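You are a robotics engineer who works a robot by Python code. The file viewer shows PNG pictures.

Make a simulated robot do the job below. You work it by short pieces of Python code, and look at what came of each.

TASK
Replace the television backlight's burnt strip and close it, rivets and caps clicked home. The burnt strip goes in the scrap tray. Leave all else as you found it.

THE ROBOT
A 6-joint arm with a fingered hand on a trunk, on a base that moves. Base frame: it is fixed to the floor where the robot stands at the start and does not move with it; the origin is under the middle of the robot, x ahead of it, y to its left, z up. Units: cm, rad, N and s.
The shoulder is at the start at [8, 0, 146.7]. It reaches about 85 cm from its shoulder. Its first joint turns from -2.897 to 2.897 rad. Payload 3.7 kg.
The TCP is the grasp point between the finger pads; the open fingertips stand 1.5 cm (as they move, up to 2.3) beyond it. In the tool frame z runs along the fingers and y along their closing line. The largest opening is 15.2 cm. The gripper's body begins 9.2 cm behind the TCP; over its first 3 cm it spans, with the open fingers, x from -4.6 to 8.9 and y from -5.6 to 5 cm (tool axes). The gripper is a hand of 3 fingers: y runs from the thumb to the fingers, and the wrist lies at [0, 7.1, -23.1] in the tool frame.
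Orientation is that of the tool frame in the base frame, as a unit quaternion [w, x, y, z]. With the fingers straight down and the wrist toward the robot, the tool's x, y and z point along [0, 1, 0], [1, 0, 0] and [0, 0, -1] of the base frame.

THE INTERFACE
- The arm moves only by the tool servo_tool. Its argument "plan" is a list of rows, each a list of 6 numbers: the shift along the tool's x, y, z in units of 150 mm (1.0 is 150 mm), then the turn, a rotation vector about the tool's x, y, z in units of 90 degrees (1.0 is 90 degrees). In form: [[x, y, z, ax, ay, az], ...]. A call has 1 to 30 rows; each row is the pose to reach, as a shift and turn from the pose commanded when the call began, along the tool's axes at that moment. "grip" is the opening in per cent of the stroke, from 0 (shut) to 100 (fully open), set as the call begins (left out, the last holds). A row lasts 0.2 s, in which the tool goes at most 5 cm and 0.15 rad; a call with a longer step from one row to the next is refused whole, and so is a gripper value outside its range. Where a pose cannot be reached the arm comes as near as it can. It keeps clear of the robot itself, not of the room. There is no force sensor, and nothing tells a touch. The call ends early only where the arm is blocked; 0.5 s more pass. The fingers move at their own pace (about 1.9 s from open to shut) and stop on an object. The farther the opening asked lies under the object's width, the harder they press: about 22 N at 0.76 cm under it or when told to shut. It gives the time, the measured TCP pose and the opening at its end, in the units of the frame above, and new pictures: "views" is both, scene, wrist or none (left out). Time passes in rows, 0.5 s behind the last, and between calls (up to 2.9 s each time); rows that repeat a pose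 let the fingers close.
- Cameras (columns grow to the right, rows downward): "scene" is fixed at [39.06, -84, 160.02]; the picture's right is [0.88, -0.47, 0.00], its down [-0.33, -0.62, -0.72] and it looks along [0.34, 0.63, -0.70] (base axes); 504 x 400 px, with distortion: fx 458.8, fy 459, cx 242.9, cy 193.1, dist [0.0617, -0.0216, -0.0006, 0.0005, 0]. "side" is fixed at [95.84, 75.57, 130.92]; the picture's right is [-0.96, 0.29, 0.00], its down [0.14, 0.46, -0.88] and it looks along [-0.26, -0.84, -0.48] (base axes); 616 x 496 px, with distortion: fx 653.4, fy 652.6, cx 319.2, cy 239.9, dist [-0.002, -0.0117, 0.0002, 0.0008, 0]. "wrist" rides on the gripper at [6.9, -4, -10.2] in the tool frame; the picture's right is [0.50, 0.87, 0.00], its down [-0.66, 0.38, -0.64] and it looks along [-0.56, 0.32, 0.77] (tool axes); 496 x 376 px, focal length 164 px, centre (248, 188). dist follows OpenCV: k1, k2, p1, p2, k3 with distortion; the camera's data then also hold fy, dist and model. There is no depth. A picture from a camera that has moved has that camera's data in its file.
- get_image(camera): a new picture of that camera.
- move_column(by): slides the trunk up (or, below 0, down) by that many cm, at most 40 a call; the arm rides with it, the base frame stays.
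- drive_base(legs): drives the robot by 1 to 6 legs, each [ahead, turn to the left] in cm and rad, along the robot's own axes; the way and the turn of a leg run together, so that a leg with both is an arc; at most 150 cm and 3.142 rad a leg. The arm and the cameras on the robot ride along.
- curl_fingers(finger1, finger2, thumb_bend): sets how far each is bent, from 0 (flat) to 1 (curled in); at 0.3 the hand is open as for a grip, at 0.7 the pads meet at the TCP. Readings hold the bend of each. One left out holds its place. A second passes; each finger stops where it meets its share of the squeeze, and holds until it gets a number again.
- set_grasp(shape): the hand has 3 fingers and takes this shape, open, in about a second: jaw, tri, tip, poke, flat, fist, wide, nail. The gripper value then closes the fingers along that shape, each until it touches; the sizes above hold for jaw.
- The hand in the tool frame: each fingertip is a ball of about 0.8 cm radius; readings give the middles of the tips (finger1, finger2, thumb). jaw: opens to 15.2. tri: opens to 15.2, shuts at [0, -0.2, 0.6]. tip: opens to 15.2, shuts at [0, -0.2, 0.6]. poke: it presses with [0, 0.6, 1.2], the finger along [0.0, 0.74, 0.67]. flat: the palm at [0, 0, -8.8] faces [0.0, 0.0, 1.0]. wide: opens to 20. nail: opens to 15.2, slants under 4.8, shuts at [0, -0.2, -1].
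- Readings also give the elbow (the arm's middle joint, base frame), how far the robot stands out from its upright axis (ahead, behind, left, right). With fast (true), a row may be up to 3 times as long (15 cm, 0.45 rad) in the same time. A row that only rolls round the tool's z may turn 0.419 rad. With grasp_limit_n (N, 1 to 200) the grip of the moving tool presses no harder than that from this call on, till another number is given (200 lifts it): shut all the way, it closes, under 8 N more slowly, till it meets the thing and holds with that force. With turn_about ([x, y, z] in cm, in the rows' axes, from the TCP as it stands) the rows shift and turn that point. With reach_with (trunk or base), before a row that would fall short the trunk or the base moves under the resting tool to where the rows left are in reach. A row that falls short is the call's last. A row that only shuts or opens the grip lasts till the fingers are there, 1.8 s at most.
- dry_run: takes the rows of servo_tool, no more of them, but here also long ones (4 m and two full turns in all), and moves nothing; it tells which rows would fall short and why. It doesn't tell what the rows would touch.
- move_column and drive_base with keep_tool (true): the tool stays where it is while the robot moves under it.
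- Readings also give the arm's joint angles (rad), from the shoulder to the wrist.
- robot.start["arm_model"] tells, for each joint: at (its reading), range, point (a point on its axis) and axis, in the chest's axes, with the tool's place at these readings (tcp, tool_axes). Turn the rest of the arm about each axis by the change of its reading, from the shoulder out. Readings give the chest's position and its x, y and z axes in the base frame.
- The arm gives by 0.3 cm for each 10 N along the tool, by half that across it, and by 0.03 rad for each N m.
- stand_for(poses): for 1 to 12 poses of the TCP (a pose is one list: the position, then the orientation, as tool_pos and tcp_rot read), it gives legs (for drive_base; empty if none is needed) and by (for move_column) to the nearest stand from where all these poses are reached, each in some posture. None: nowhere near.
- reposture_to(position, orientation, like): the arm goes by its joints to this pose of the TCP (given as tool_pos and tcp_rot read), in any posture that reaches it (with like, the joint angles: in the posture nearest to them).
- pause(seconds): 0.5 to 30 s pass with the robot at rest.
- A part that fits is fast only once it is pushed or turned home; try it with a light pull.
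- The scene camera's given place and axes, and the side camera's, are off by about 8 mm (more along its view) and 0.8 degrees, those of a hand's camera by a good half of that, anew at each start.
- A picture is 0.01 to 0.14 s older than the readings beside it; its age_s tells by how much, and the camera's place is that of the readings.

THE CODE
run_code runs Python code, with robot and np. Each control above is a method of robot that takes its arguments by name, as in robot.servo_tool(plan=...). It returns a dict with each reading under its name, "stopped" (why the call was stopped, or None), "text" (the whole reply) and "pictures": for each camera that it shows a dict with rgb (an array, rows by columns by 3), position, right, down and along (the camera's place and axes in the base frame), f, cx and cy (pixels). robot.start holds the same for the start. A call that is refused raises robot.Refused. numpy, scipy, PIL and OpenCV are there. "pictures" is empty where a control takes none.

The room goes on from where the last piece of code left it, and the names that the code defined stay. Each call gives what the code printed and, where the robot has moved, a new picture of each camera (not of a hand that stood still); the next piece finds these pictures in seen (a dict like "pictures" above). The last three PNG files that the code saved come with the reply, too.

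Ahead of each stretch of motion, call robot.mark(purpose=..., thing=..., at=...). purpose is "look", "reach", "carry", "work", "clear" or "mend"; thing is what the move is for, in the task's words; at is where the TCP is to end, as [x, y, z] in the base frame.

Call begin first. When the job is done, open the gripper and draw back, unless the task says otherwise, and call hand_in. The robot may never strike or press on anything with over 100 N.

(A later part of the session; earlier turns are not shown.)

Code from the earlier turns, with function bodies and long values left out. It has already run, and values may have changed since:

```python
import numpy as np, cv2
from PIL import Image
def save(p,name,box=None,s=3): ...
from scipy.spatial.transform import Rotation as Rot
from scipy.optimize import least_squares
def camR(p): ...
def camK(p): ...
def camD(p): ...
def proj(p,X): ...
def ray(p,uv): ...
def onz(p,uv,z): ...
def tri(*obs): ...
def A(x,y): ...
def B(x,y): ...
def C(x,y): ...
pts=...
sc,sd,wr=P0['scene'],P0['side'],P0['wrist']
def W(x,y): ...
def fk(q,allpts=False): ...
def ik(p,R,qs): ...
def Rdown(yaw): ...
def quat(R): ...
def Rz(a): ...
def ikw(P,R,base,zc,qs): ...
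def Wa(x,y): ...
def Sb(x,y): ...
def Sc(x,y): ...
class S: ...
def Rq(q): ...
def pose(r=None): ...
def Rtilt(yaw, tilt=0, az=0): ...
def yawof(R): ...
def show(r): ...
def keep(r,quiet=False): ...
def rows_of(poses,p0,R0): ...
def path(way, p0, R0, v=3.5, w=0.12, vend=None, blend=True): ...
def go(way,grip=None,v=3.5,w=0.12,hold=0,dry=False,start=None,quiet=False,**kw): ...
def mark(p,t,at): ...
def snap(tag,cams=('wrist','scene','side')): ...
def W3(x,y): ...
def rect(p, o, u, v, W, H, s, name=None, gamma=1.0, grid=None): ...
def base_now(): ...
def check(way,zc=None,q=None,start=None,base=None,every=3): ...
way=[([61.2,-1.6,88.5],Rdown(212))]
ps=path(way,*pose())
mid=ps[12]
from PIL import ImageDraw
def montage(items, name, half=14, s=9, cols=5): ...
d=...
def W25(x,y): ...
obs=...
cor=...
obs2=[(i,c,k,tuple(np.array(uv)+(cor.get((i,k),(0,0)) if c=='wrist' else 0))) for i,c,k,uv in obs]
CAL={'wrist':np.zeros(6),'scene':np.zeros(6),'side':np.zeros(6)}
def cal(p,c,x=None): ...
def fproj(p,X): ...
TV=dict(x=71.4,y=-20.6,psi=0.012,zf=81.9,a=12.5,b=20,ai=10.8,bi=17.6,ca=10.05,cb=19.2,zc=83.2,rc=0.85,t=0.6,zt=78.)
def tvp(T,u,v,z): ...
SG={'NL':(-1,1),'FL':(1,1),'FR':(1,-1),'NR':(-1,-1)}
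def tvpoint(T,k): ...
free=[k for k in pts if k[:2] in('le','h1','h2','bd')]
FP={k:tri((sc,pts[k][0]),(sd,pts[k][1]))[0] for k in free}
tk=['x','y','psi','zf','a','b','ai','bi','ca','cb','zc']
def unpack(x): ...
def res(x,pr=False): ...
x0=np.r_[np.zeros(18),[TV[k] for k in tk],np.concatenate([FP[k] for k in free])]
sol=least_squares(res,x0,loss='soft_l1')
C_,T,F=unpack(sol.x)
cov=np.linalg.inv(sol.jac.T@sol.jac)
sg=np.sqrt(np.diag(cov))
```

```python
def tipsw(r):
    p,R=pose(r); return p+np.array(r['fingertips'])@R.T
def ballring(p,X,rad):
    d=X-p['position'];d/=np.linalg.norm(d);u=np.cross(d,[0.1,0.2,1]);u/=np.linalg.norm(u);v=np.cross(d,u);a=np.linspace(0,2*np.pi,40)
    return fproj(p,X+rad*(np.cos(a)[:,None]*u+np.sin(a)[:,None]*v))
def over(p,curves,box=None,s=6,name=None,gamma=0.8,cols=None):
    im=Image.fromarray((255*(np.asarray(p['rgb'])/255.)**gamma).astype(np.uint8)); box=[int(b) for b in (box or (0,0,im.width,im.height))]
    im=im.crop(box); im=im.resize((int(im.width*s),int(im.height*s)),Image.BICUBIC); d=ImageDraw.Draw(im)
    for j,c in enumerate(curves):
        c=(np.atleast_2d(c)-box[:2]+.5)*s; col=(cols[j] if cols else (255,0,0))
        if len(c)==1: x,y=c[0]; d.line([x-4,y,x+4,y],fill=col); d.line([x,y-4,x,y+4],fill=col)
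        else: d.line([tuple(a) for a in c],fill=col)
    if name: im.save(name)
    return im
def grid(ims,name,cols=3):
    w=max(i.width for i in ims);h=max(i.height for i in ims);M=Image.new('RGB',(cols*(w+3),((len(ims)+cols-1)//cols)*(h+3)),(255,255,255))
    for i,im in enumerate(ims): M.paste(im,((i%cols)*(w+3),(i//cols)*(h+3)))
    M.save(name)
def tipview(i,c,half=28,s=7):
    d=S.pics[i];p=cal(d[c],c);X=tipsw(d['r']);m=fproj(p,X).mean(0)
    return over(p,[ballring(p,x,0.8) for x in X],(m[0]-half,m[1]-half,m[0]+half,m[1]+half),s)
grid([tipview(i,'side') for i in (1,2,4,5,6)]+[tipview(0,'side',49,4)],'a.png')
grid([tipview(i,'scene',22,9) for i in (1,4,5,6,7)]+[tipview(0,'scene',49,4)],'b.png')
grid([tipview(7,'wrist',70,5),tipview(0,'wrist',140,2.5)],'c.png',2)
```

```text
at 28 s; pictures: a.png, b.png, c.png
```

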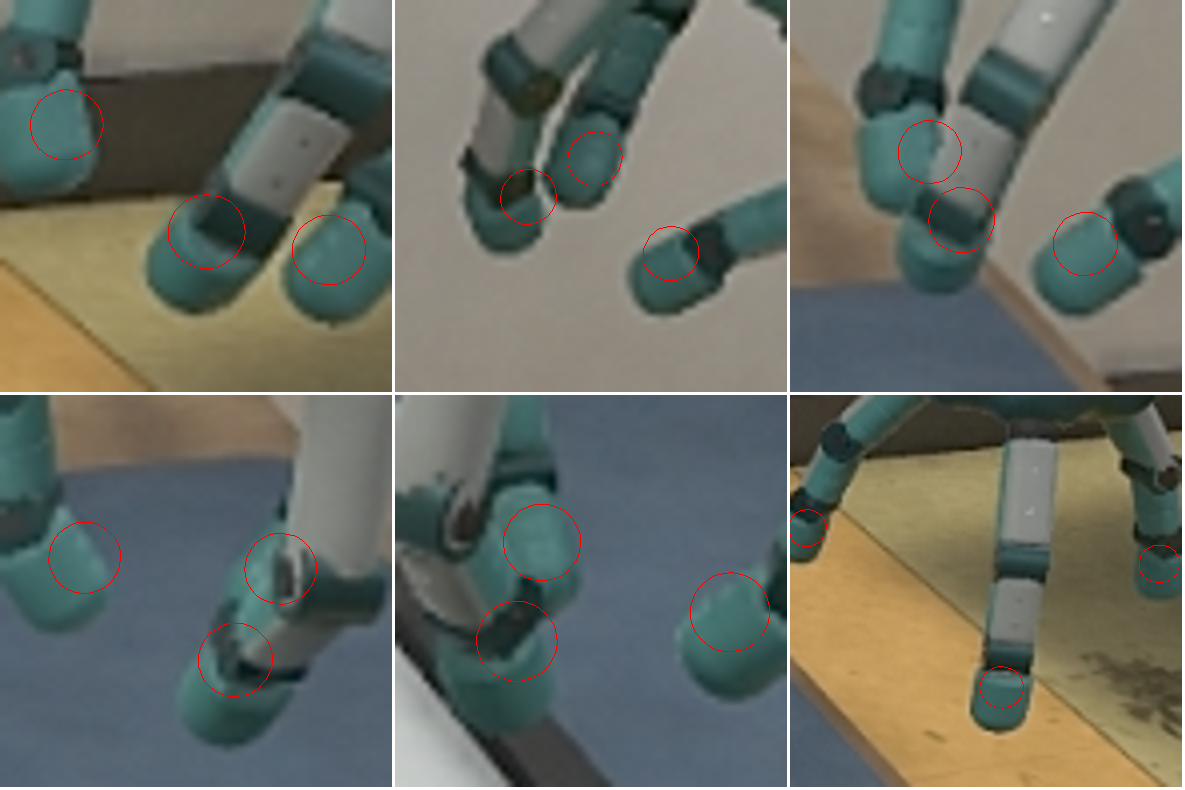

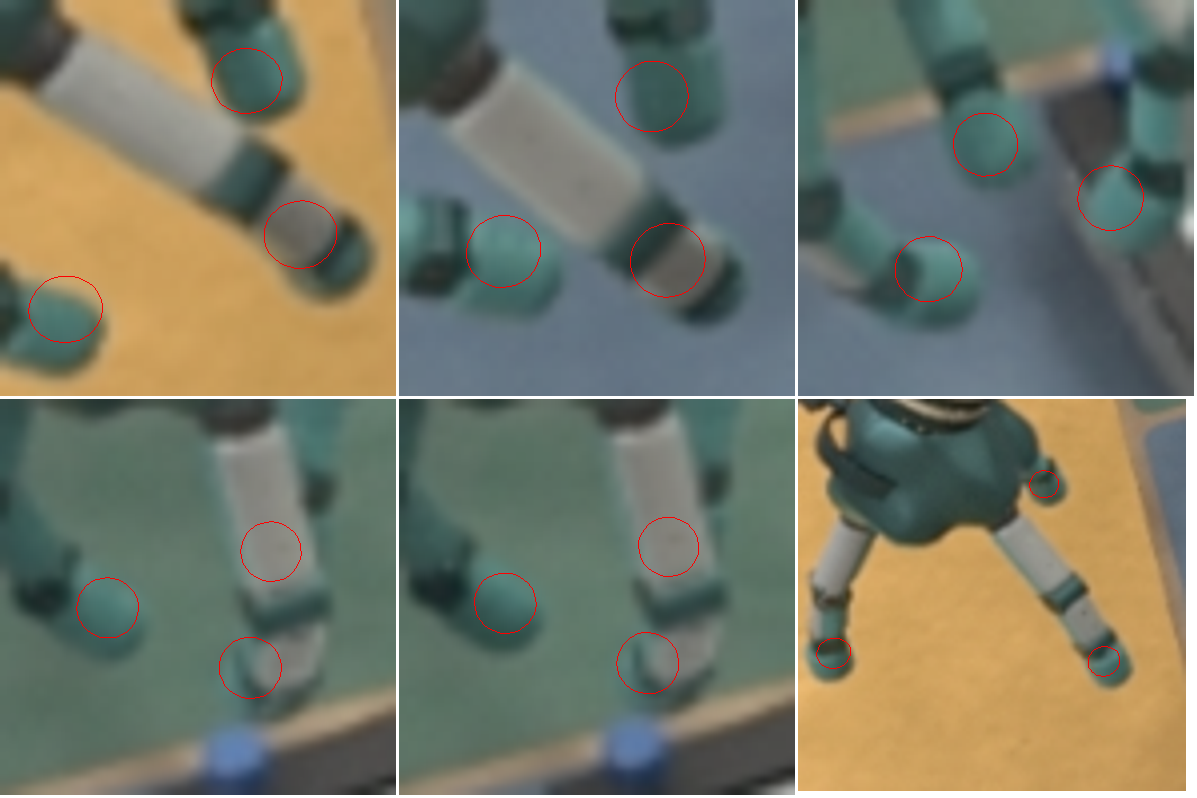

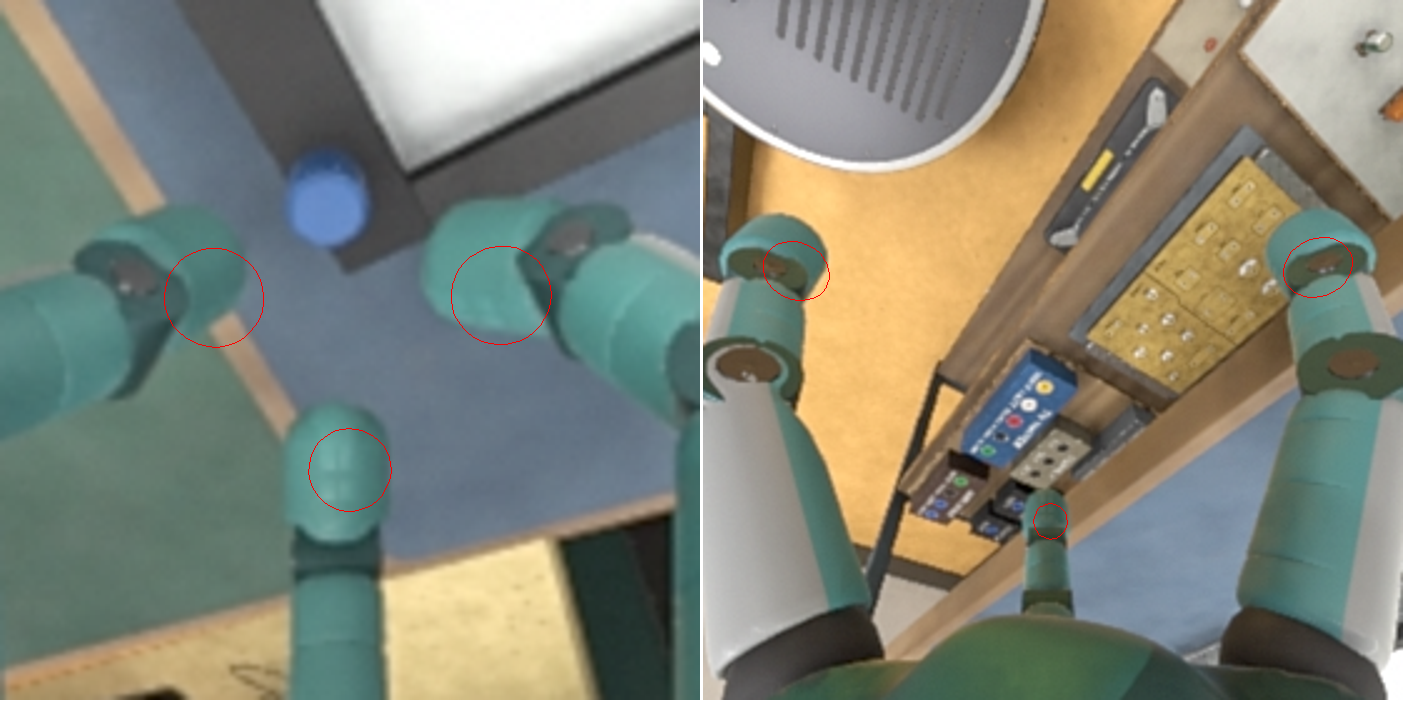

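```python
tipobs=[]
def addtip(i,c,j,dx,dy,s):
    d=S.pics[i];X=tipsw(d['r'])[j];uv=fproj(cal(d[c],c),X)[0]+np.array([dx,dy])/s;tipobs.append((i,c,j,uv))
def which(i,c): 
    d=S.pics[i];print(i,c,fproj(cal(d[c],c),tipsw(d['r'])).round(0).tolist())
for i in (2,4,5,6,0): which(i,'side')
for i in (4,5,6,0): which(i,'scene')
def byx(i,c): 
    d=S.pics[i];return list(np.argsort(fproj(cal(d[c],c),tipsw(d['r']))[:,0]))
o=byx(2,'side');addtip(2,'side',o[0],-22,20,7);addtip(2,'side',o[1],-15,20,7);addtip(2,'side',o[2],-8,27,7)
o=byx(4,'side');addtip(4,'side',o[0],-29,22,7);addtip(4,'side',o[1],-21,32,7);addtip(4,'side',o[2],-9,29,7)
o=byx(5,'side');addtip(5,'side',o[0],-24,31,7);addtip(5,'side',o[1],-7,41,7)
o=byx(6,'side');addtip(6,'side',o[0],-18,45,7);addtip(6,'side',o[2],1,37,7)
o=byx(0,'side');addtip(0,'side',o[1],-1,19,4);addtip(0,'side',o[2],-1,13,4)
o=byx(4,'scene');addtip(4,'scene',o[0],12,24,9);addtip(4,'scene',o[1],27,8,9);addtip(4,'scene',o[2],32,21,9)
o=byx(5,'scene');addtip(5,'scene',o[0],12,20,9);addtip(5,'scene',o[1],10,6,9);addtip(5,'scene',o[2],20,16,9)
o=byx(6,'scene');addtip(6,'scene',o[0],2,16,9)
o=byx(0,'scene');addtip(0,'scene',o[0],-2,9,4);addtip(0,'scene',o[2],7,6,4)
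addtip(7,'wrist',2,-24,-35,5);addtip(7,'wrist',0,-17,-33,5);addtip(7,'wrist',1,-13,-13,5)
def tipres(C_,pr=False):
    r=[]
    for i,c,j,uv in tipobs:
        d=S.pics[i];p,R=pose(d['r']);t=np.array(d['r']['fingertips'][j],float);t=t-[0,0,0.15]
        e=fproj(cal(d[c],c,C_[c]),p+R@t)[0]-uv; r+=list(e/(2.0 if c=='wrist' else 1.2))
        if pr: print(i,c,j,e)
    return r
def res2(x): return np.r_[res(x),tipres(unpack(x)[0])]
sol=least_squares(res2,sol.x,loss='soft_l1'); C_,T,F=unpack(sol.x); res(sol.x,True); tipres(C_,True)
cov=np.linalg.inv(sol.jac.T@sol.jac); sg=np.sqrt(np.diag(cov))
for c in C_: print(c,C_[c][:3],np.degrees(C_[c][3:]))
print({k:(float(round(T[k],3)),float(round(sg[18+i],3))) for i,k in enumerate(tk)})
for k in SG: print(k,tvpoint(T,'cap'+k))
print(F)
CAL.update(C_);TV.update(T);FP.update(F)
```

```text
2 side [[467.0, 118.0], [476.0, 112.0], [487.0, 126.0]]
4 side [[415.0, 163.0], [410.0, 153.0], [433.0, 166.0]]
5 side [[388.0, 186.0], [416.0, 187.0], [409.0, 200.0]]
6 side [[382.0, 209.0], [409.0, 219.0], [379.0, 223.0]]
0 side [[543.0, 254.0], [495.0, 214.0], [583.0, 223.0]]
4 scene [[137.0, 242.0], [138.0, 260.0], [120.0, 259.0]]
5 scene [[161.0, 197.0], [141.0, 205.0], [147.0, 192.0]]
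6 scene [[165.0, 172.0], [149.0, 166.0], [168.0, 159.0]]
0 scene [[61.0, 218.0], [76.0, 262.0], [8.0, 260.0]]
0 scene frNR [ 0.16 -0.66]
0 scene bd2 [-0.33  0.64]
5 wrist capNL [-0.29  0.98]
5 wrist inNL [-0.74 -0.4 ]
7 wrist capNL [ 0.85 -0.2 ]
7 wrist inNL [ 0.33 -0.97]
7 wrist bd1 [-0.21 -0.61]
4 wrist capNR [ 1.32 -0.49]
4 wrist frNR [0.75 0.83]
1 wrist capFL [ 0.54 -0.62]
1 wrist frNL [ 1.38 -0.07]
0 wrist inNL [-0.8   0.06]
2 side 0 [1.7  0.36]
2 side 1 [0.68 0.24]
2 side 2 [-0.22 -0.67]
4 side 1 [2.79 0.78]
4 side 0 [ 1.73 -0.48]
4 side 2 [ 0.07 -0.18]
5 side 0 [1.98 0.26]
5 side 2 [-0.27 -1.03]
6 side 2 [ 1.09 -1.01]
6 side 1 [-1.48 -0.05]
0 side 0 [-0.49 -0.17]
0 side 2 [-0.6   0.68]
4 scene 2 [-0.07 -0.47]
4 scene 0 [-1.77  1.2 ]
4 scene 1 [-2.2  -0.18]
5 scene 1 [-0.19 -0.41]
5 scene 2 [-0.07  1.08]
5 scene 0 [-1.09 -0.06]
6 scene 1 [ 0.77 -0.08]
0 scene 2 [1.6 0.2]
0 scene 1 [-0.44  0.7 ]
7 wrist 2 [3.22 0.67]
7 wrist 0 [0.23 0.13]
7 wrist 1 [ 0.78 -3.61]
wrist [-0.16  0.1  -1.31] [-0.41  0.37 -0.46]
scene [-0.18 -0.38 -0.24] [ 0.06 -0.35 -0.03]
side [-0.03 -0.13  1.7 ] [ 0.06 -0.33  0.2 ]
{'x': (71.388, 0.081), 'y': (-20.553, 0.066), 'psi': (0.006, 0.003), 'zf': (81.963, 0.082), 'a': (12.421, 0.049), 'b': (19.905, 0.066), 'ai': (10.812, 0.074), 'bi': (17.44, 0.071), 'ca': (9.95, 0.044), 'cb': (19.147, 0.064), 'zc': (83.266, 0.079)}
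NL [61.33 -1.46 83.27]
FL [81.23 -1.35 83.27]
FR [ 81.45 -39.64  83.27]
NR [ 61.55 -39.76  83.27]
{'led1': array([74.64, 25.84, 80.5 ]), 'led2': array([80.59, 25.3 , 80.46]), 'led3': array([86.56, 24.82, 80.49]), 'led4': array([92.54, 24.29, 80.47]), 'led5': array([98.52, 23.85, 80.52]), 'h1': array([77.62, 25.67, 79.93]), 'h2': array([95.54, 24.13, 79.92]), 'bd1': array([68.96, 29.15, 78.84]), 'bd2': array([68.37, 21.88, 78.88]), 'bd3': array([104.08,  19.03,  78.94]), 'bd4': array([104.58,  26.28,  79.01])}
at 28 s; pictures: none, as the robot has not moved
```

```python
go([([61.35,-1.45,83.62],Rdown(212))],v=2.0)
d=snap('atNL')
def tvcurves(T):
    cs=[]
    for a,b in ((T['a'],T['b']),(T['ai'],T['bi'])):
        for (u0,v0),(u1,v1) in zip([(-a,b),(a,b),(a,-b),(-a,-b)],[(a,b),(a,-b),(-a,-b),(-a,b)]):
            cs.append(tvp(T,np.linspace(u0,u1,60),np.linspace(v0,v1,60),T['zf']))
    for k in SG: cs.append(circ(tvpoint(T,'cap'+k),T['rc']))
    return cs
def circ(X,r,n=30):
    a=np.linspace(0,2*np.pi,n); return np.array(X)+r*np.c_[np.cos(a),np.sin(a),0*a]
def pc(p,cs):
    out=[]
    for c in cs:
        c=np.atleast_2d(c); m=(c-p['position'])@p['along']>3
        if m.any(): out.append(fproj(p,c[m]))
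    return out
def view(d,c,cs=(),box=None,s=3,name=None,tips=False,gamma=0.8):
    p=cal(d[c],c); k=pc(p,cs)
    if tips: k+=[ballring(p,x,0.8) for x in tipsw(d['r'])]
    return over(p,k,box,s,name,gamma)
view(d,'wrist',tvcurves(TV),(170,110,330,250),7,'a.png',True)
view(d,'side',[],(350,210,430,290),12,'b.png',True)
```

```text
t 29.0 pos [61.49 -1.25 83.71] yaw 211.9 z [0.002, 0.003, -1.0] gap 3.69 stopped None
   q [-0.407, 0.382, 0.0, 2.033, 0.253, -1.747, 2.885] tips [[2.35, 1.28, 0.68], [-2.37, 1.22, 0.69], [0.05, -2.77, 0.6]] bend [0.61, 0.61, 0.6] base [12.3, -9.09, -0.238] chest [12.17, -9.13, 119.94] elbow [35.49, -8.42, 89.45]
at 29 s; pictures: scene, wrist, side, a.png, b.png
```

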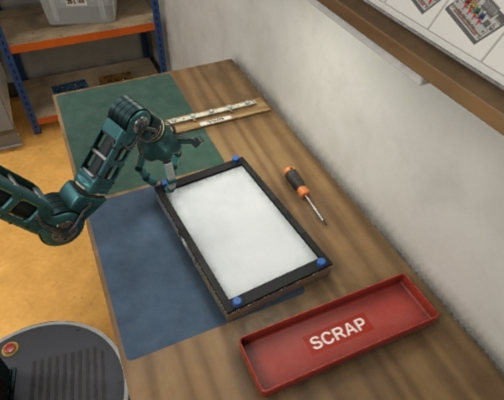

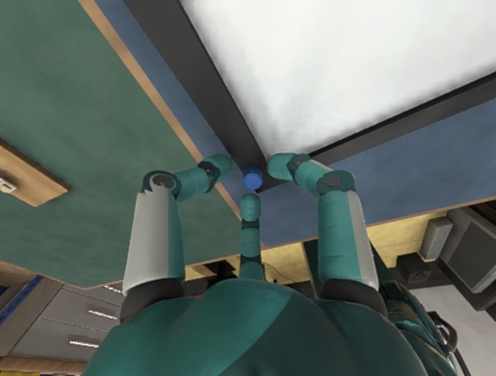

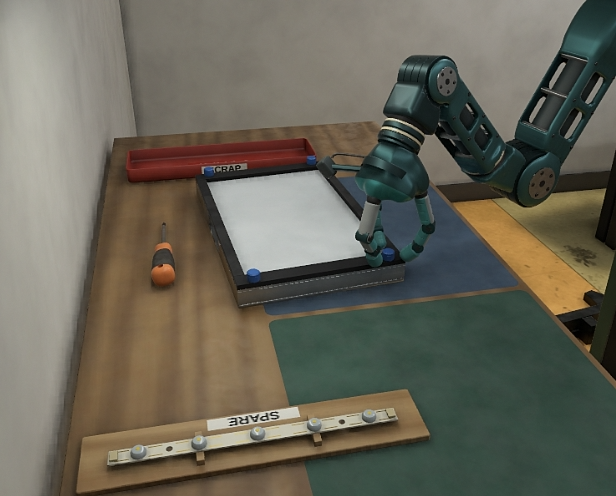

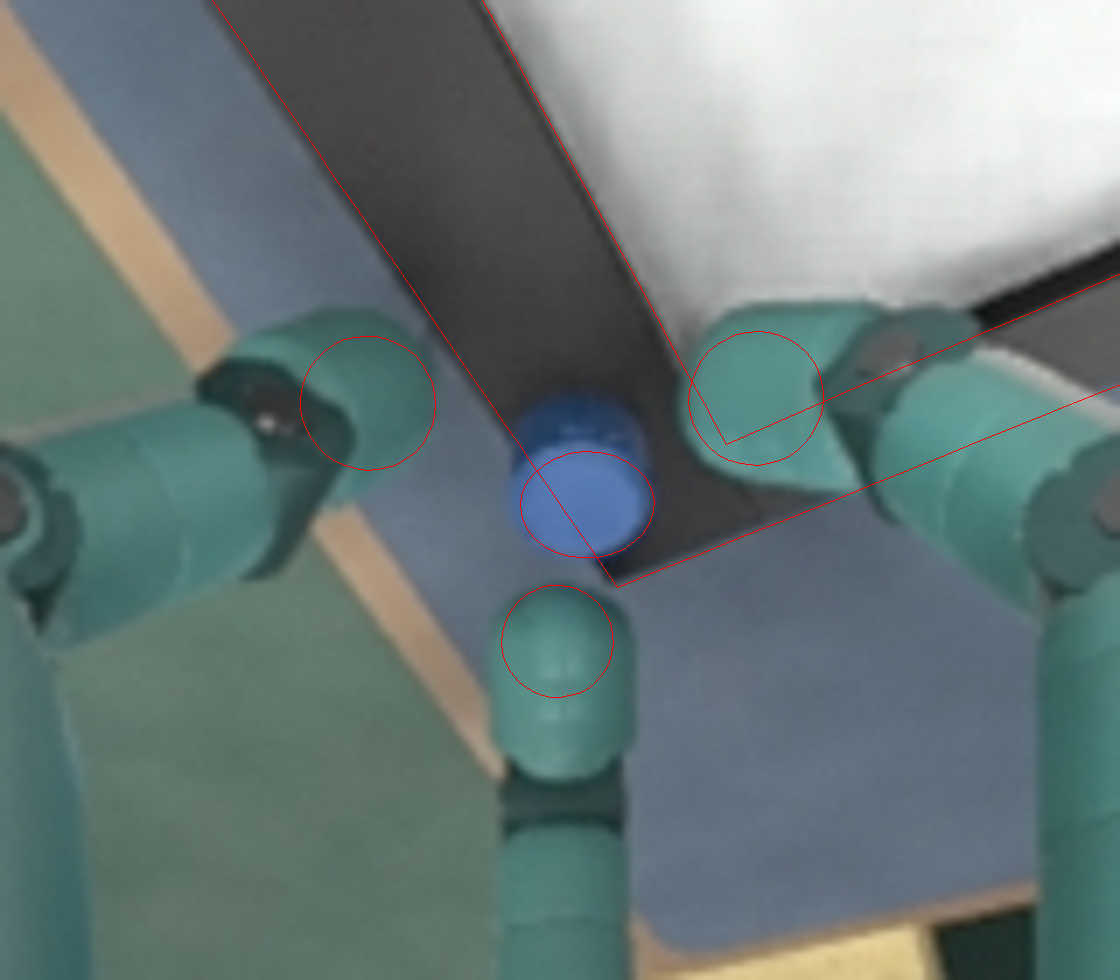

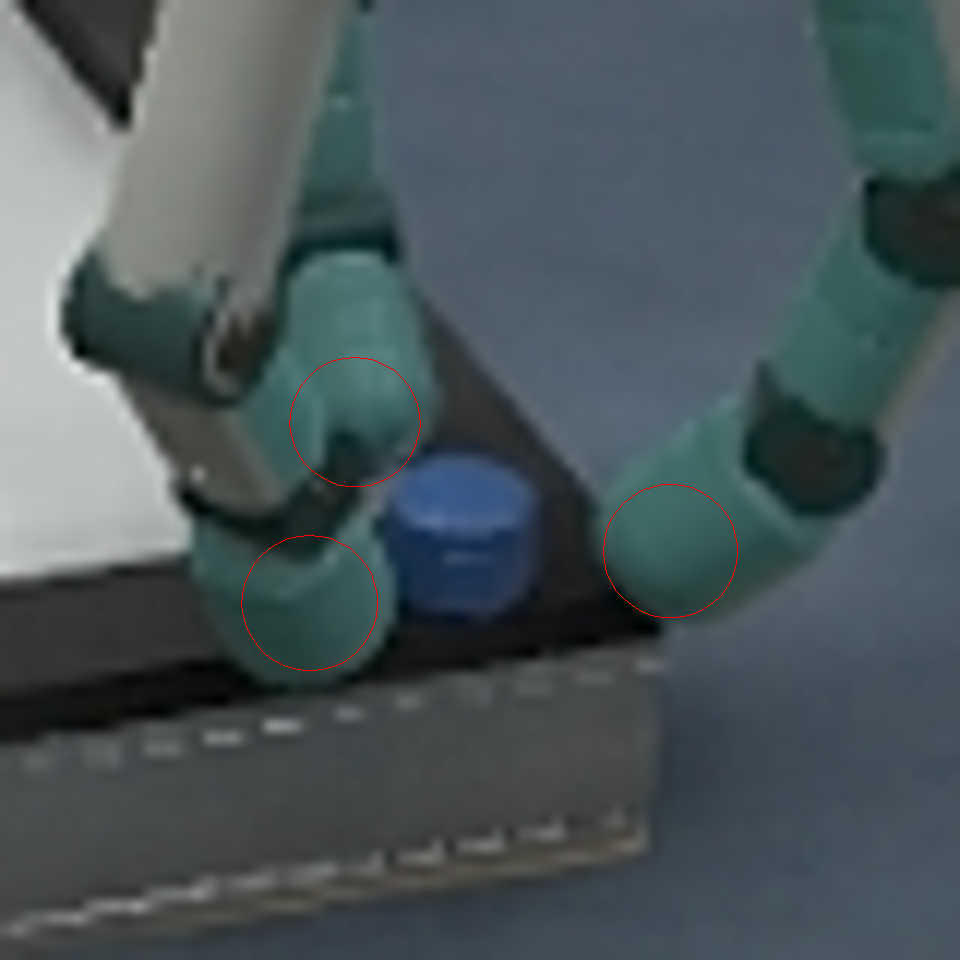

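```python
def rel(dv,n=1,grip=None,hold=0,quiet=False,dR=None,**kw):
    # shift by dv (base axes) from the commanded pose in n even rows
    p,R=pose(); rows=[]
    for k in range(1,n+1):
        rv=np.zeros(3) if dR is None else R.T@np.array(dR,float)*k/n
        rows.append([float(x) for x in list(R.T@np.array(dv,float)*k/n/15)+list(rv/(np.pi/2))])
    rows+=[rows[-1]]*hold; a=dict(plan=rows,**kw)
    if grip is not None: a['grip']=float(grip)
    return keep(robot.servo_tool(**a),quiet)
def tipcircle(r):
    X=tipsw(r); p,R=pose(r); t=np.array(r['fingertips'])
    f=least_squares(lambda x:np.linalg.norm(t[:,:2]-x[:2],axis=1)-x[2],[0,0,1.6]).x
    c=p+R@np.r_[f[:2],t[:,2].mean()]; print('   tip circle: tool',f,'world',c); return c
r=rel([-0.18,-0.18,-0.12],grip=0,hold=4); tipcircle(r)
d=snap('gripNL')
view(d,'wrist',[],(170,110,330,250),7,'a.png',True)
view(d,'side',[],(350,210,430,290),12,'b.png',True)
```

```text
t 30.5 pos [61.36 -1.33 83.63] yaw 211.9 z [0.0, 0.004, -1.0] gap 1.32 stopped None
   q [-0.403, 0.377, 0.0, 2.04, 0.255, -1.749, 2.883] tips [[1.34, 0.62, 0.59], [-1.19, 0.64, 0.65], [-0.03, -1.38, 0.56]] bend [0.67, 0.67, 0.66] base [12.3, -9.09, -0.238] chest [12.17, -9.12, 119.93] elbow [35.76, -8.26, 89.7]
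   tip circle: tool [0.07 0.02 1.4 ] world [61.38 -1.4  83.03]
at 30 s; pictures: scene, wrist, side, a.png, b.png
```

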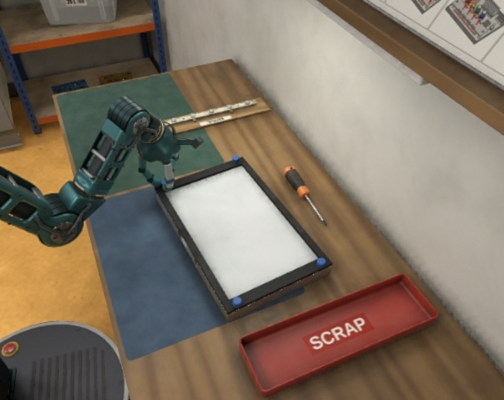

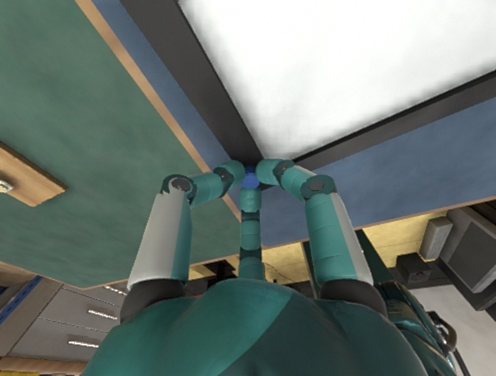

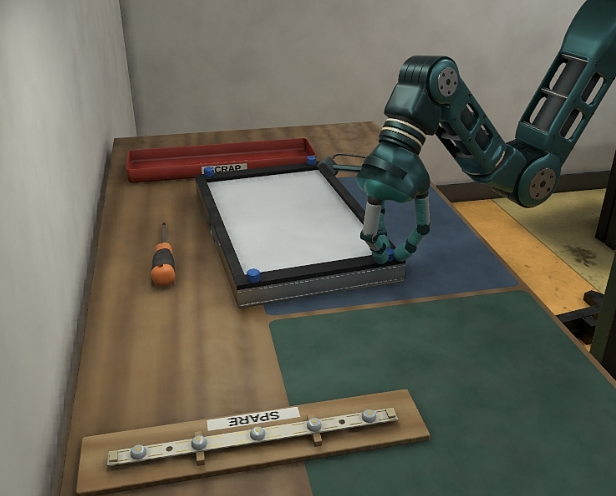

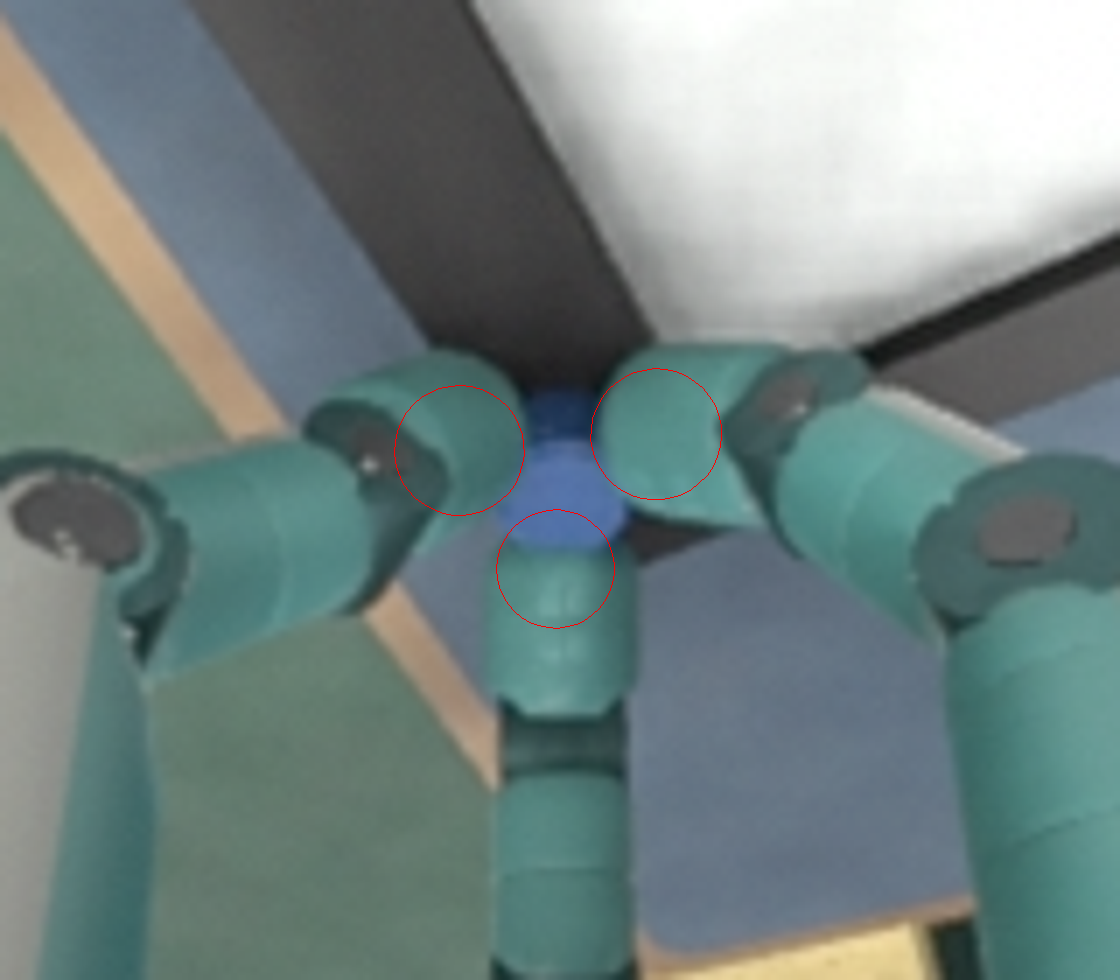

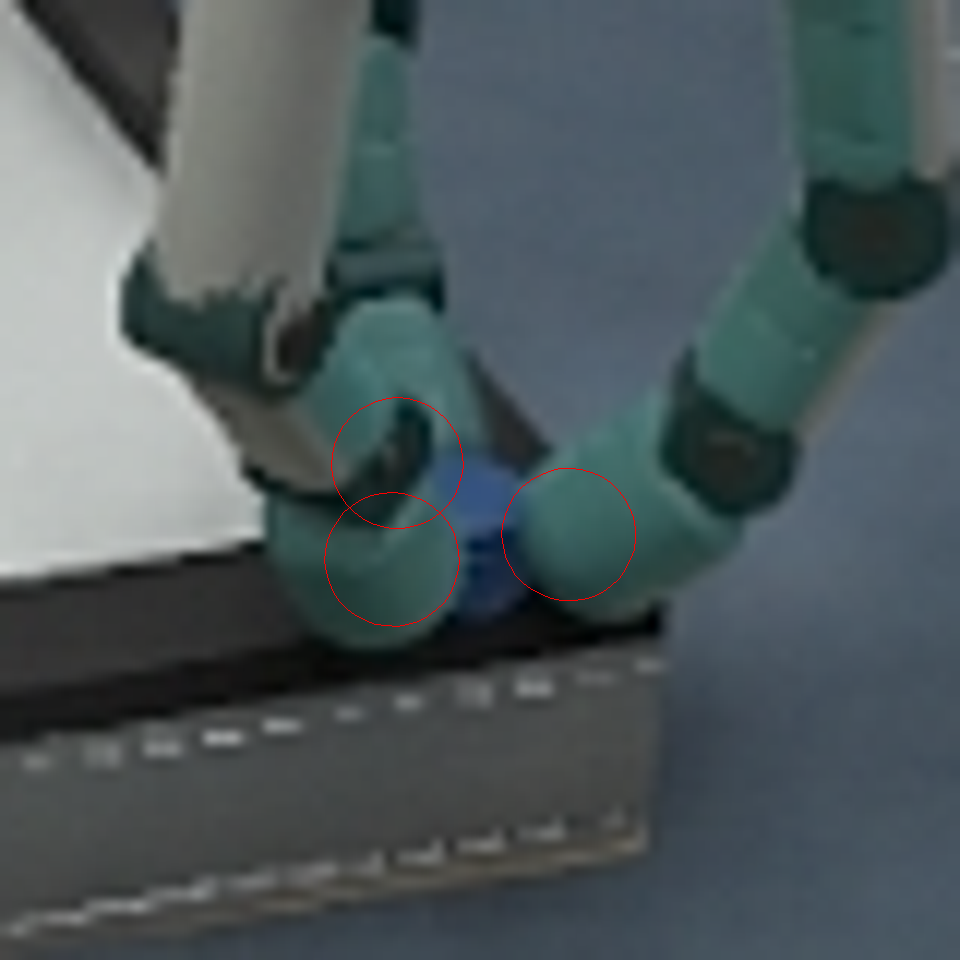

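```python
TOUCH={'NL':tipcircle(S.r)}
mark('work','near left cap',[61.36,-1.35,86.6])
r=rel([0,0,3.0],n=7); tipcircle(r)
d=snap('pullNL')
view(d,'wrist',[],(170,110,330,250),7,'a.png')
view(d,'side',[],(350,200,430,290),12,'b.png')
view(d,'scene',[],(140,150,200,210),14,'c.png')
```

```text
tip circle: tool [0.07 0.02 1.4 ] world [61.38 -1.4  83.03]
t 32.4 pos [61.35 -1.63 86.65] yaw 211.9 z [0.002, 0.003, -1.0] gap 1.36 stopped None
   q [-0.401, 0.436, 0.0, 2.082, 0.264, -1.847, 2.908] tips [[1.24, 0.63, 0.62], [-1.19, 0.64, 0.65], [-0.03, -1.31, 0.47]] bend [0.67, 0.68, 0.66] base [12.3, -9.09, -0.238] chest [12.17, -9.13, 119.94] elbow [37.29, -8.3, 90.42]
   tip circle: tool [0.02 0.04 1.35] world [61.33 -1.67 86.07]
at 32 s; pictures: scene, wrist, side, a.png, b.png, c.png
```

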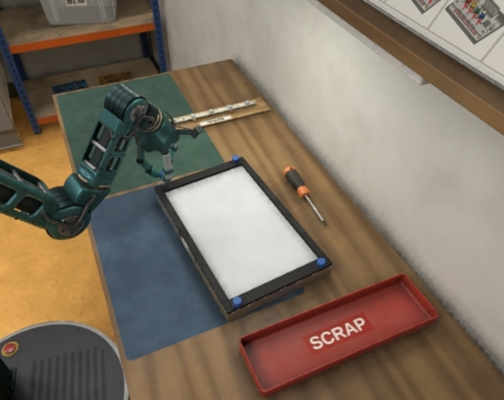

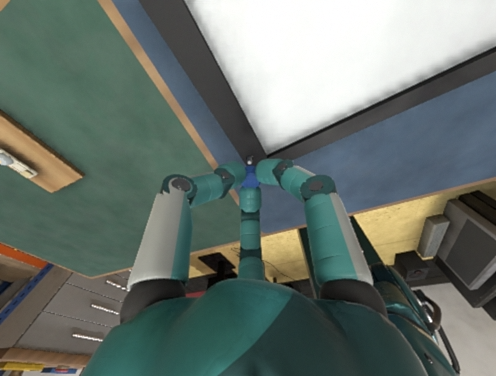

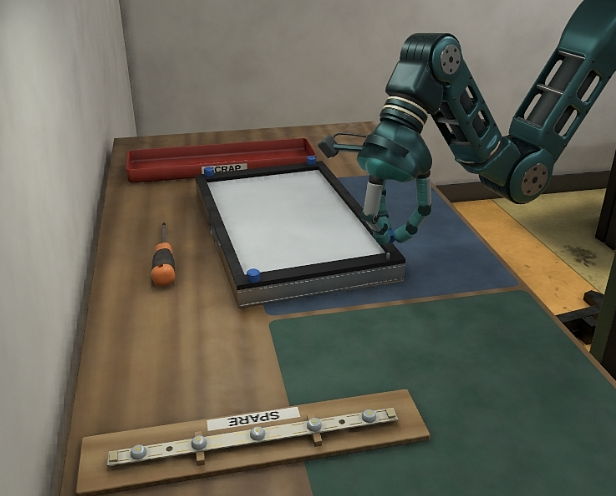

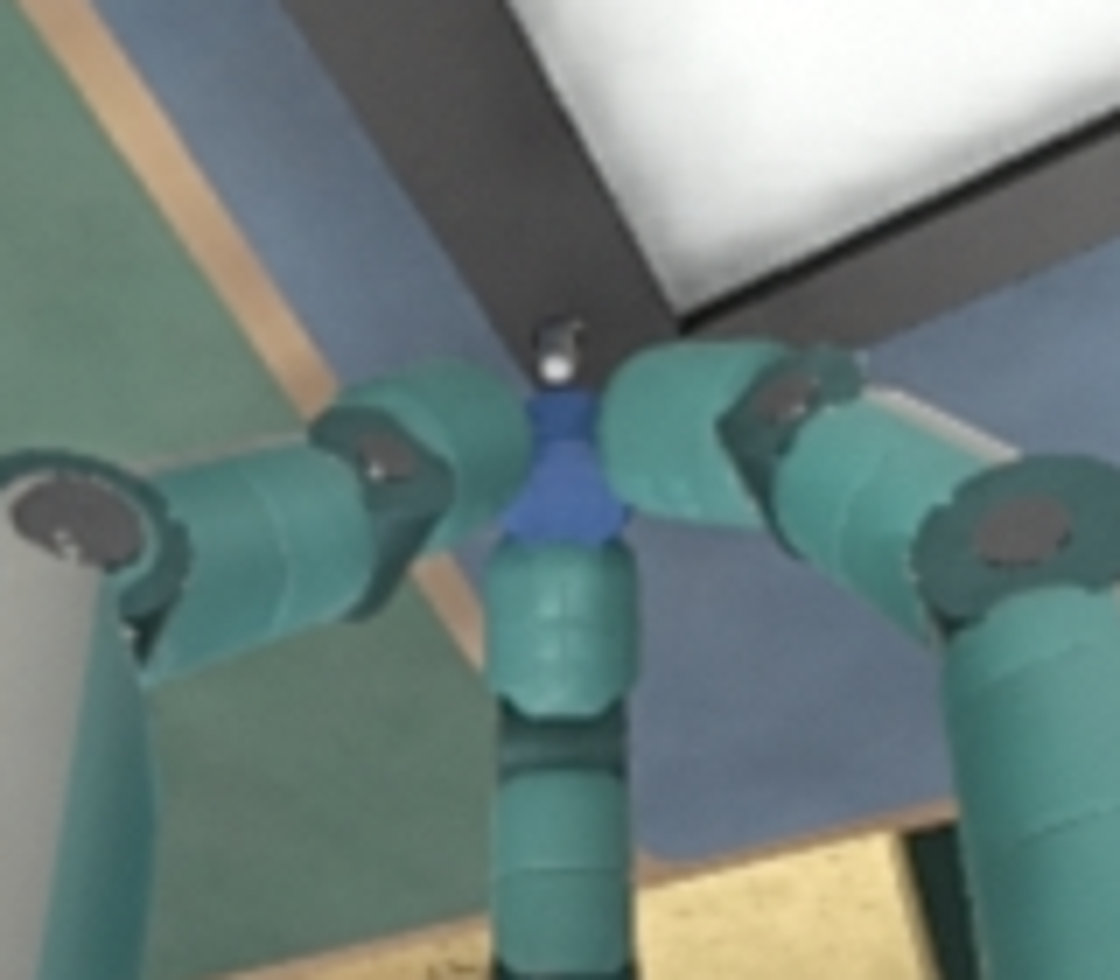

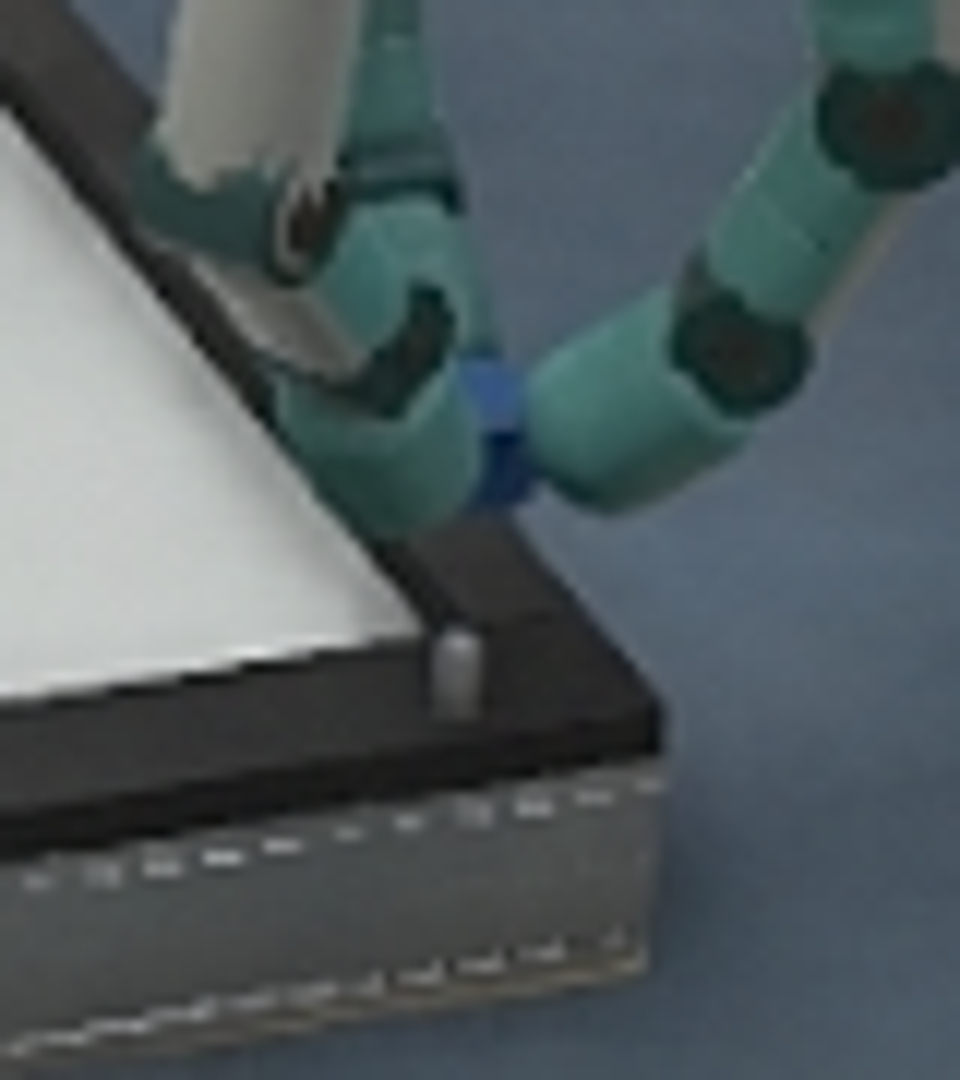

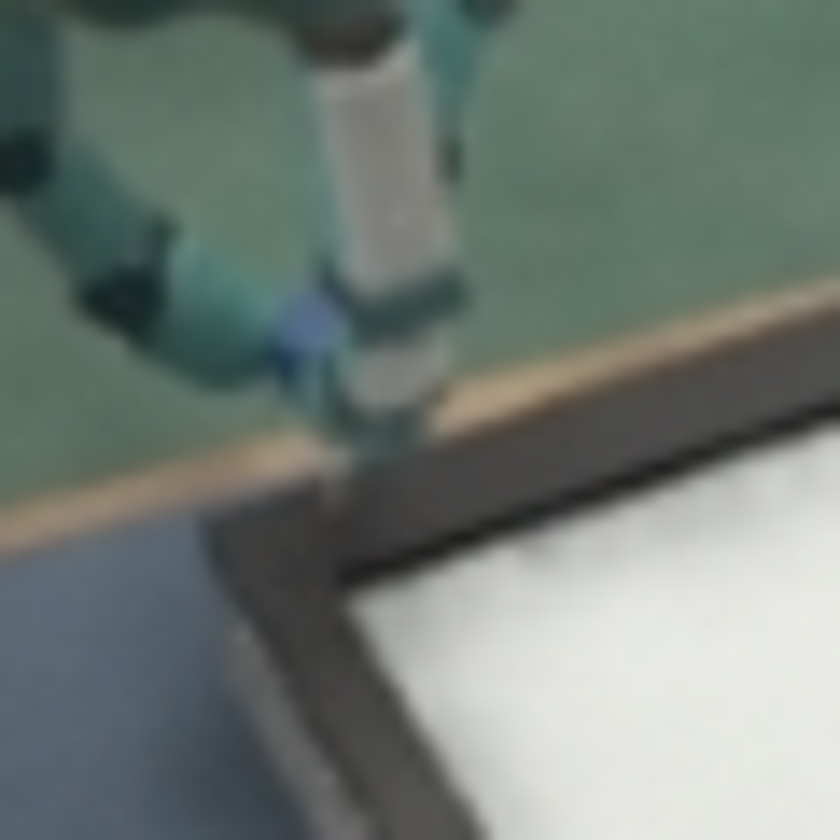

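```python
def edge_pts(p,X,half=4,pol=None,ch=None):
    # subpixel strongest gradient across the projected curve X
    im=np.asarray(p['rgb']).astype(np.float32); g=im@np.array(ch if ch is not None else [.33,.33,.33],np.float32)
    uv=fproj(p,X); t=np.gradient(uv,axis=0); t/=np.linalg.norm(t,axis=1)[:,None]+1e-9; n=np.c_[-t[:,1],t[:,0]]
    ss=np.arange(-half,half+.01,0.25); out=[]
    for k in range(len(uv)):
        if not(half+1<uv[k,0]<g.shape[1]-half-2 and half+1<uv[k,1]<g.shape[0]-half-2) or (X[k]-p['position'])@p['along']<3: continue
        pr=0
        for o in (-1,0,1):
            q=(uv[k]+o*t[k]+ss[:,None]*n[k]).astype(np.float32); pr=pr+cv2.remap(g,q[None,:,0],q[None,:,1],cv2.INTER_CUBIC)[0]/3
        dg=np.convolve(np.gradient(pr)*4,[.25,.5,.25],'same'); e=np.abs(dg) if pol is None else dg*pol(n[k],k)
        j=int(np.argmax(e[2:-2]))+2
        if j<=2 or j>=len(ss)-3 or e[j]<4: continue
        lo,hi=max(0,j-4),min(len(ss),j+5); w=np.clip(e[lo:hi]-0.5*e[j],0,None); s=(w*ss[lo:hi]).sum()/w.sum()
        out.append((k,uv[k]+s*n[k],n[k],e[j]))
    return out
for z in (78.3,):
    ims=[Image.fromarray(rect(cal(S.pics[i][c],c),[80,12,z],[0,-1,0],[-1,0,0],16,42,20)) for i,c in ((0,'scene'),(0,'side'),(1,'wrist'),(5,'wrist'),(7,'wrist'),(8,'wrist'))]
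    grid(ims[:4],'a.png',4)
for i,c in ((0,'scene'),(0,'side'),(1,'wrist'),(5,'wrist'),(7,'wrist'),(8,'wrist'),(10,'wrist')):
    p=cal(S.pics[i][c],c); im=rect(p,[80,12,78.3],[0,-1,0],[-1,0,0],16,42,20).astype(float); rb=im[...,0]-im[...,2]
    o=[]
    for x in (72,68,64,60,56,52,48):
        row=rb[int((80-x)*20)-10:int((80-x)*20)+10].mean(0); m=np.clip(row-(row.max()*0.5+np.median(row)*.5),0,None); o.append(12-((m*np.arange(320)).sum()/max(m.sum(),1e-6)+.5)/20)
    print(i,c,np.array(o),'cam',p['position'],'dy/dz',round((p['position'][1]-4)/(p['position'][2]-78.3),2))
```

```text
0 scene [3.55 3.72 4.04 4.44 4.76 5.1  5.43] cam [ 38.94 -83.84 160.46] dy/dz -1.07
0 side [3.67 4.   4.37 4.7  5.03 5.39 5.71] cam [ 95.41  74.07 130.22] dy/dz 1.35
1 wrist [3.34 3.67 3.99 4.33 4.65 4.98 5.32] cam [28.21  2.43 95.41] dy/dz -0.09
5 wrist [11.97 11.97 -1.44  4.36  4.68  5.01  5.33] cam [61.98 -4.37 99.13] dy/dz -0.4
7 wrist [ 3.49  3.82  4.16 -0.53  4.84  5.45 10.02] cam [69.11 -5.44 99.68] dy/dz -0.44
8 wrist [ 3.45  3.78  4.15  2.6   4.79  5.48 10.07] cam [69.36 -5.34 94.82] dy/dz -0.57
10 wrist [ 3.46  3.79  4.11  3.    3.29  8.79 10.06] cam [69.11 -5.56 97.74] dy/dz -0.49
at 32 s; pictures: a.png
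```

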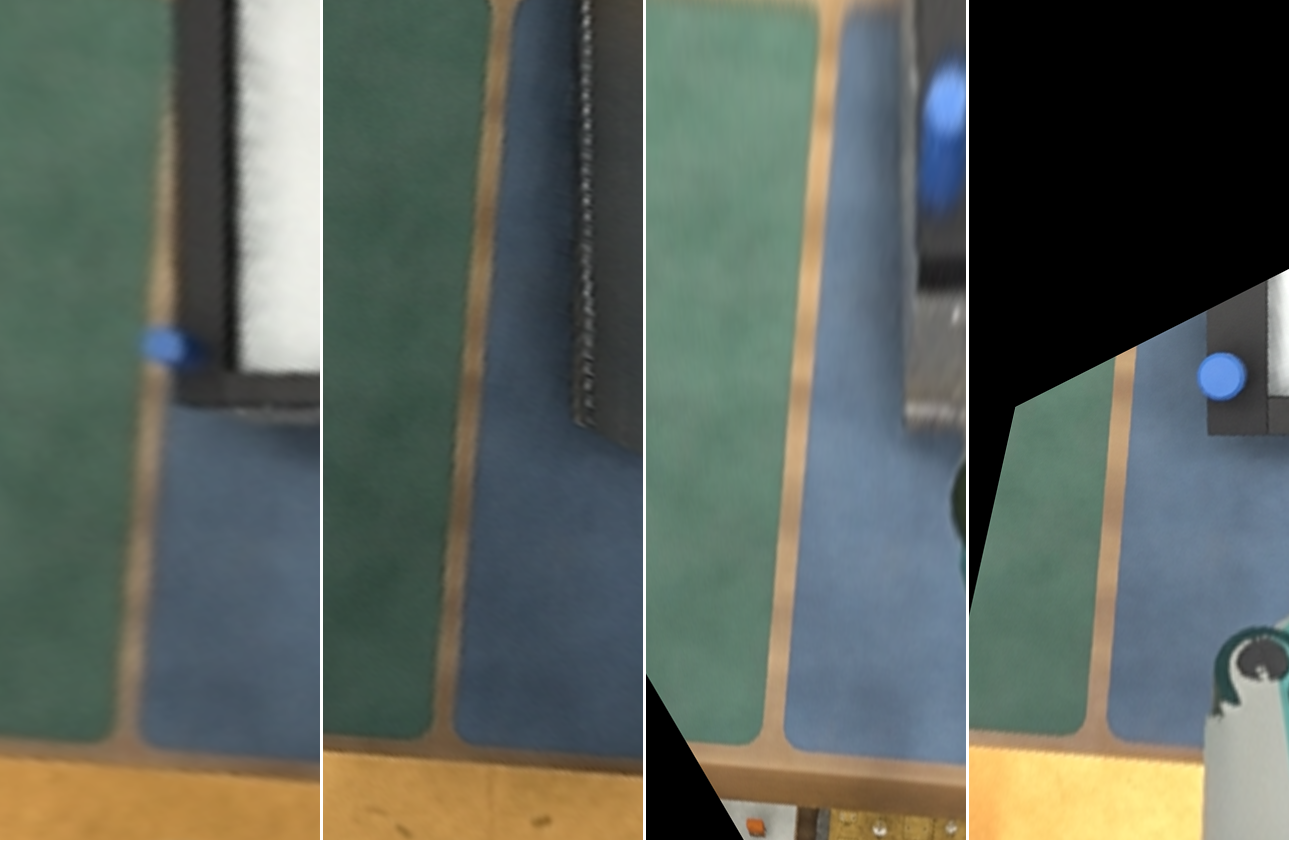

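```python
ZT=78.18
S.cmd=(np.array([61.35,-1.52,86.63]),pose()[1])
def blend(pred,g):
    p,R=pose(); rv=Rot.from_matrix(pred[1].T@R).as_rotvec()
    S.cmd=(pred[0]+g*(p-pred[0]),pred[1]@Rot.from_rotvec(g*rv).as_matrix())
def run(ps,grip=None,g=0.4,quiet=False,**kw):
    p0,R0=S.cmd
    while ps:
        ch,ps=ps[:30],ps[30:]
        a=dict(plan=[[float(x) for x in a] for a in rows_of(ch,p0,R0)],**kw)
        if grip is not None: a['grip']=float(grip)
        r=keep(robot.servo_tool(**a),quiet); p0,R0=ch[-1]
        if r['stopped'] or 'short' in r['text']: S.cmd=pose(); return r
    blend((p0,R0),g); return r
def go(way,grip=None,v=3.5,w=0.12,hold=0,dry=False,g=0.4,**kw):
    p0,R0=S.cmd; ps=path(way,p0,R0,v,w); ps+=[ps[-1]]*hold
    if dry:
        k=max(1,int(np.ceil(len(ps)/29))); r=robot.dry_run(plan=[[float(x) for x in a] for a in rows_of(ps[k-1::k]+[ps[-1]],p0,R0)][:30]); print(len(ps),r['text'].split('\nfingertips')[0]); return r
    return run(ps,grip,g,**kw)
def rel(dv,n=1,grip=None,hold=0,g=0.0,**kw):
    p0,R0=S.cmd; ps=[(p0+np.array(dv,float)*k/n,R0) for k in range(1,n+1)]; return run(ps+[ps[-1]]*hold,grip,g,**kw)
def grip(v,**kw): return rel([0,0,0],1,grip=v,**kw)
PARK={'NL':np.array([71.,8.5]),'FL':np.array([78.,8.0])}
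way=[([64,3,87],Rdown(215)),([71,8.5,84],Rdown(220)),([71,8.5,81],Rdown(220),2.),([71,8.5,ZT+1.70],Rdown(220),0.8)]
go(way,dry=True)
mark('carry','near left cap',[71,8.5,ZT+1.7])
go(way)
d=snap('parkNL')
view(d,'wrist',[],(170,110,330,250),6,'a.png')
m=fproj(cal(d['side'],'side'),pose()[0])[0]; view(d,'side',[circ([71,8.5,ZT],0.85)],(m[0]-40,m[1]-40,m[0]+40,m[1]+40),12,'b.png')
```

```text
9 every row is in reach
t 34.7 pos [70.9   8.29 79.92] yaw 219.7 z [0.003, 0.001, -1.0] gap 1.38 stopped None
   q [-0.559, 0.63, 0.0, 1.408, 0.243, -1.377, 2.801] tips [[1.24, 0.63, 0.62], [-1.16, 0.66, 0.63], [-0.03, -1.31, 0.47]] bend [0.67, 0.68, 0.66] base [12.3, -9.09, -0.238] chest [12.17, -9.13, 119.94] elbow [41.74, -3.72, 94.31]
at 35 s; pictures: scene, wrist, side, a.png, b.png
```

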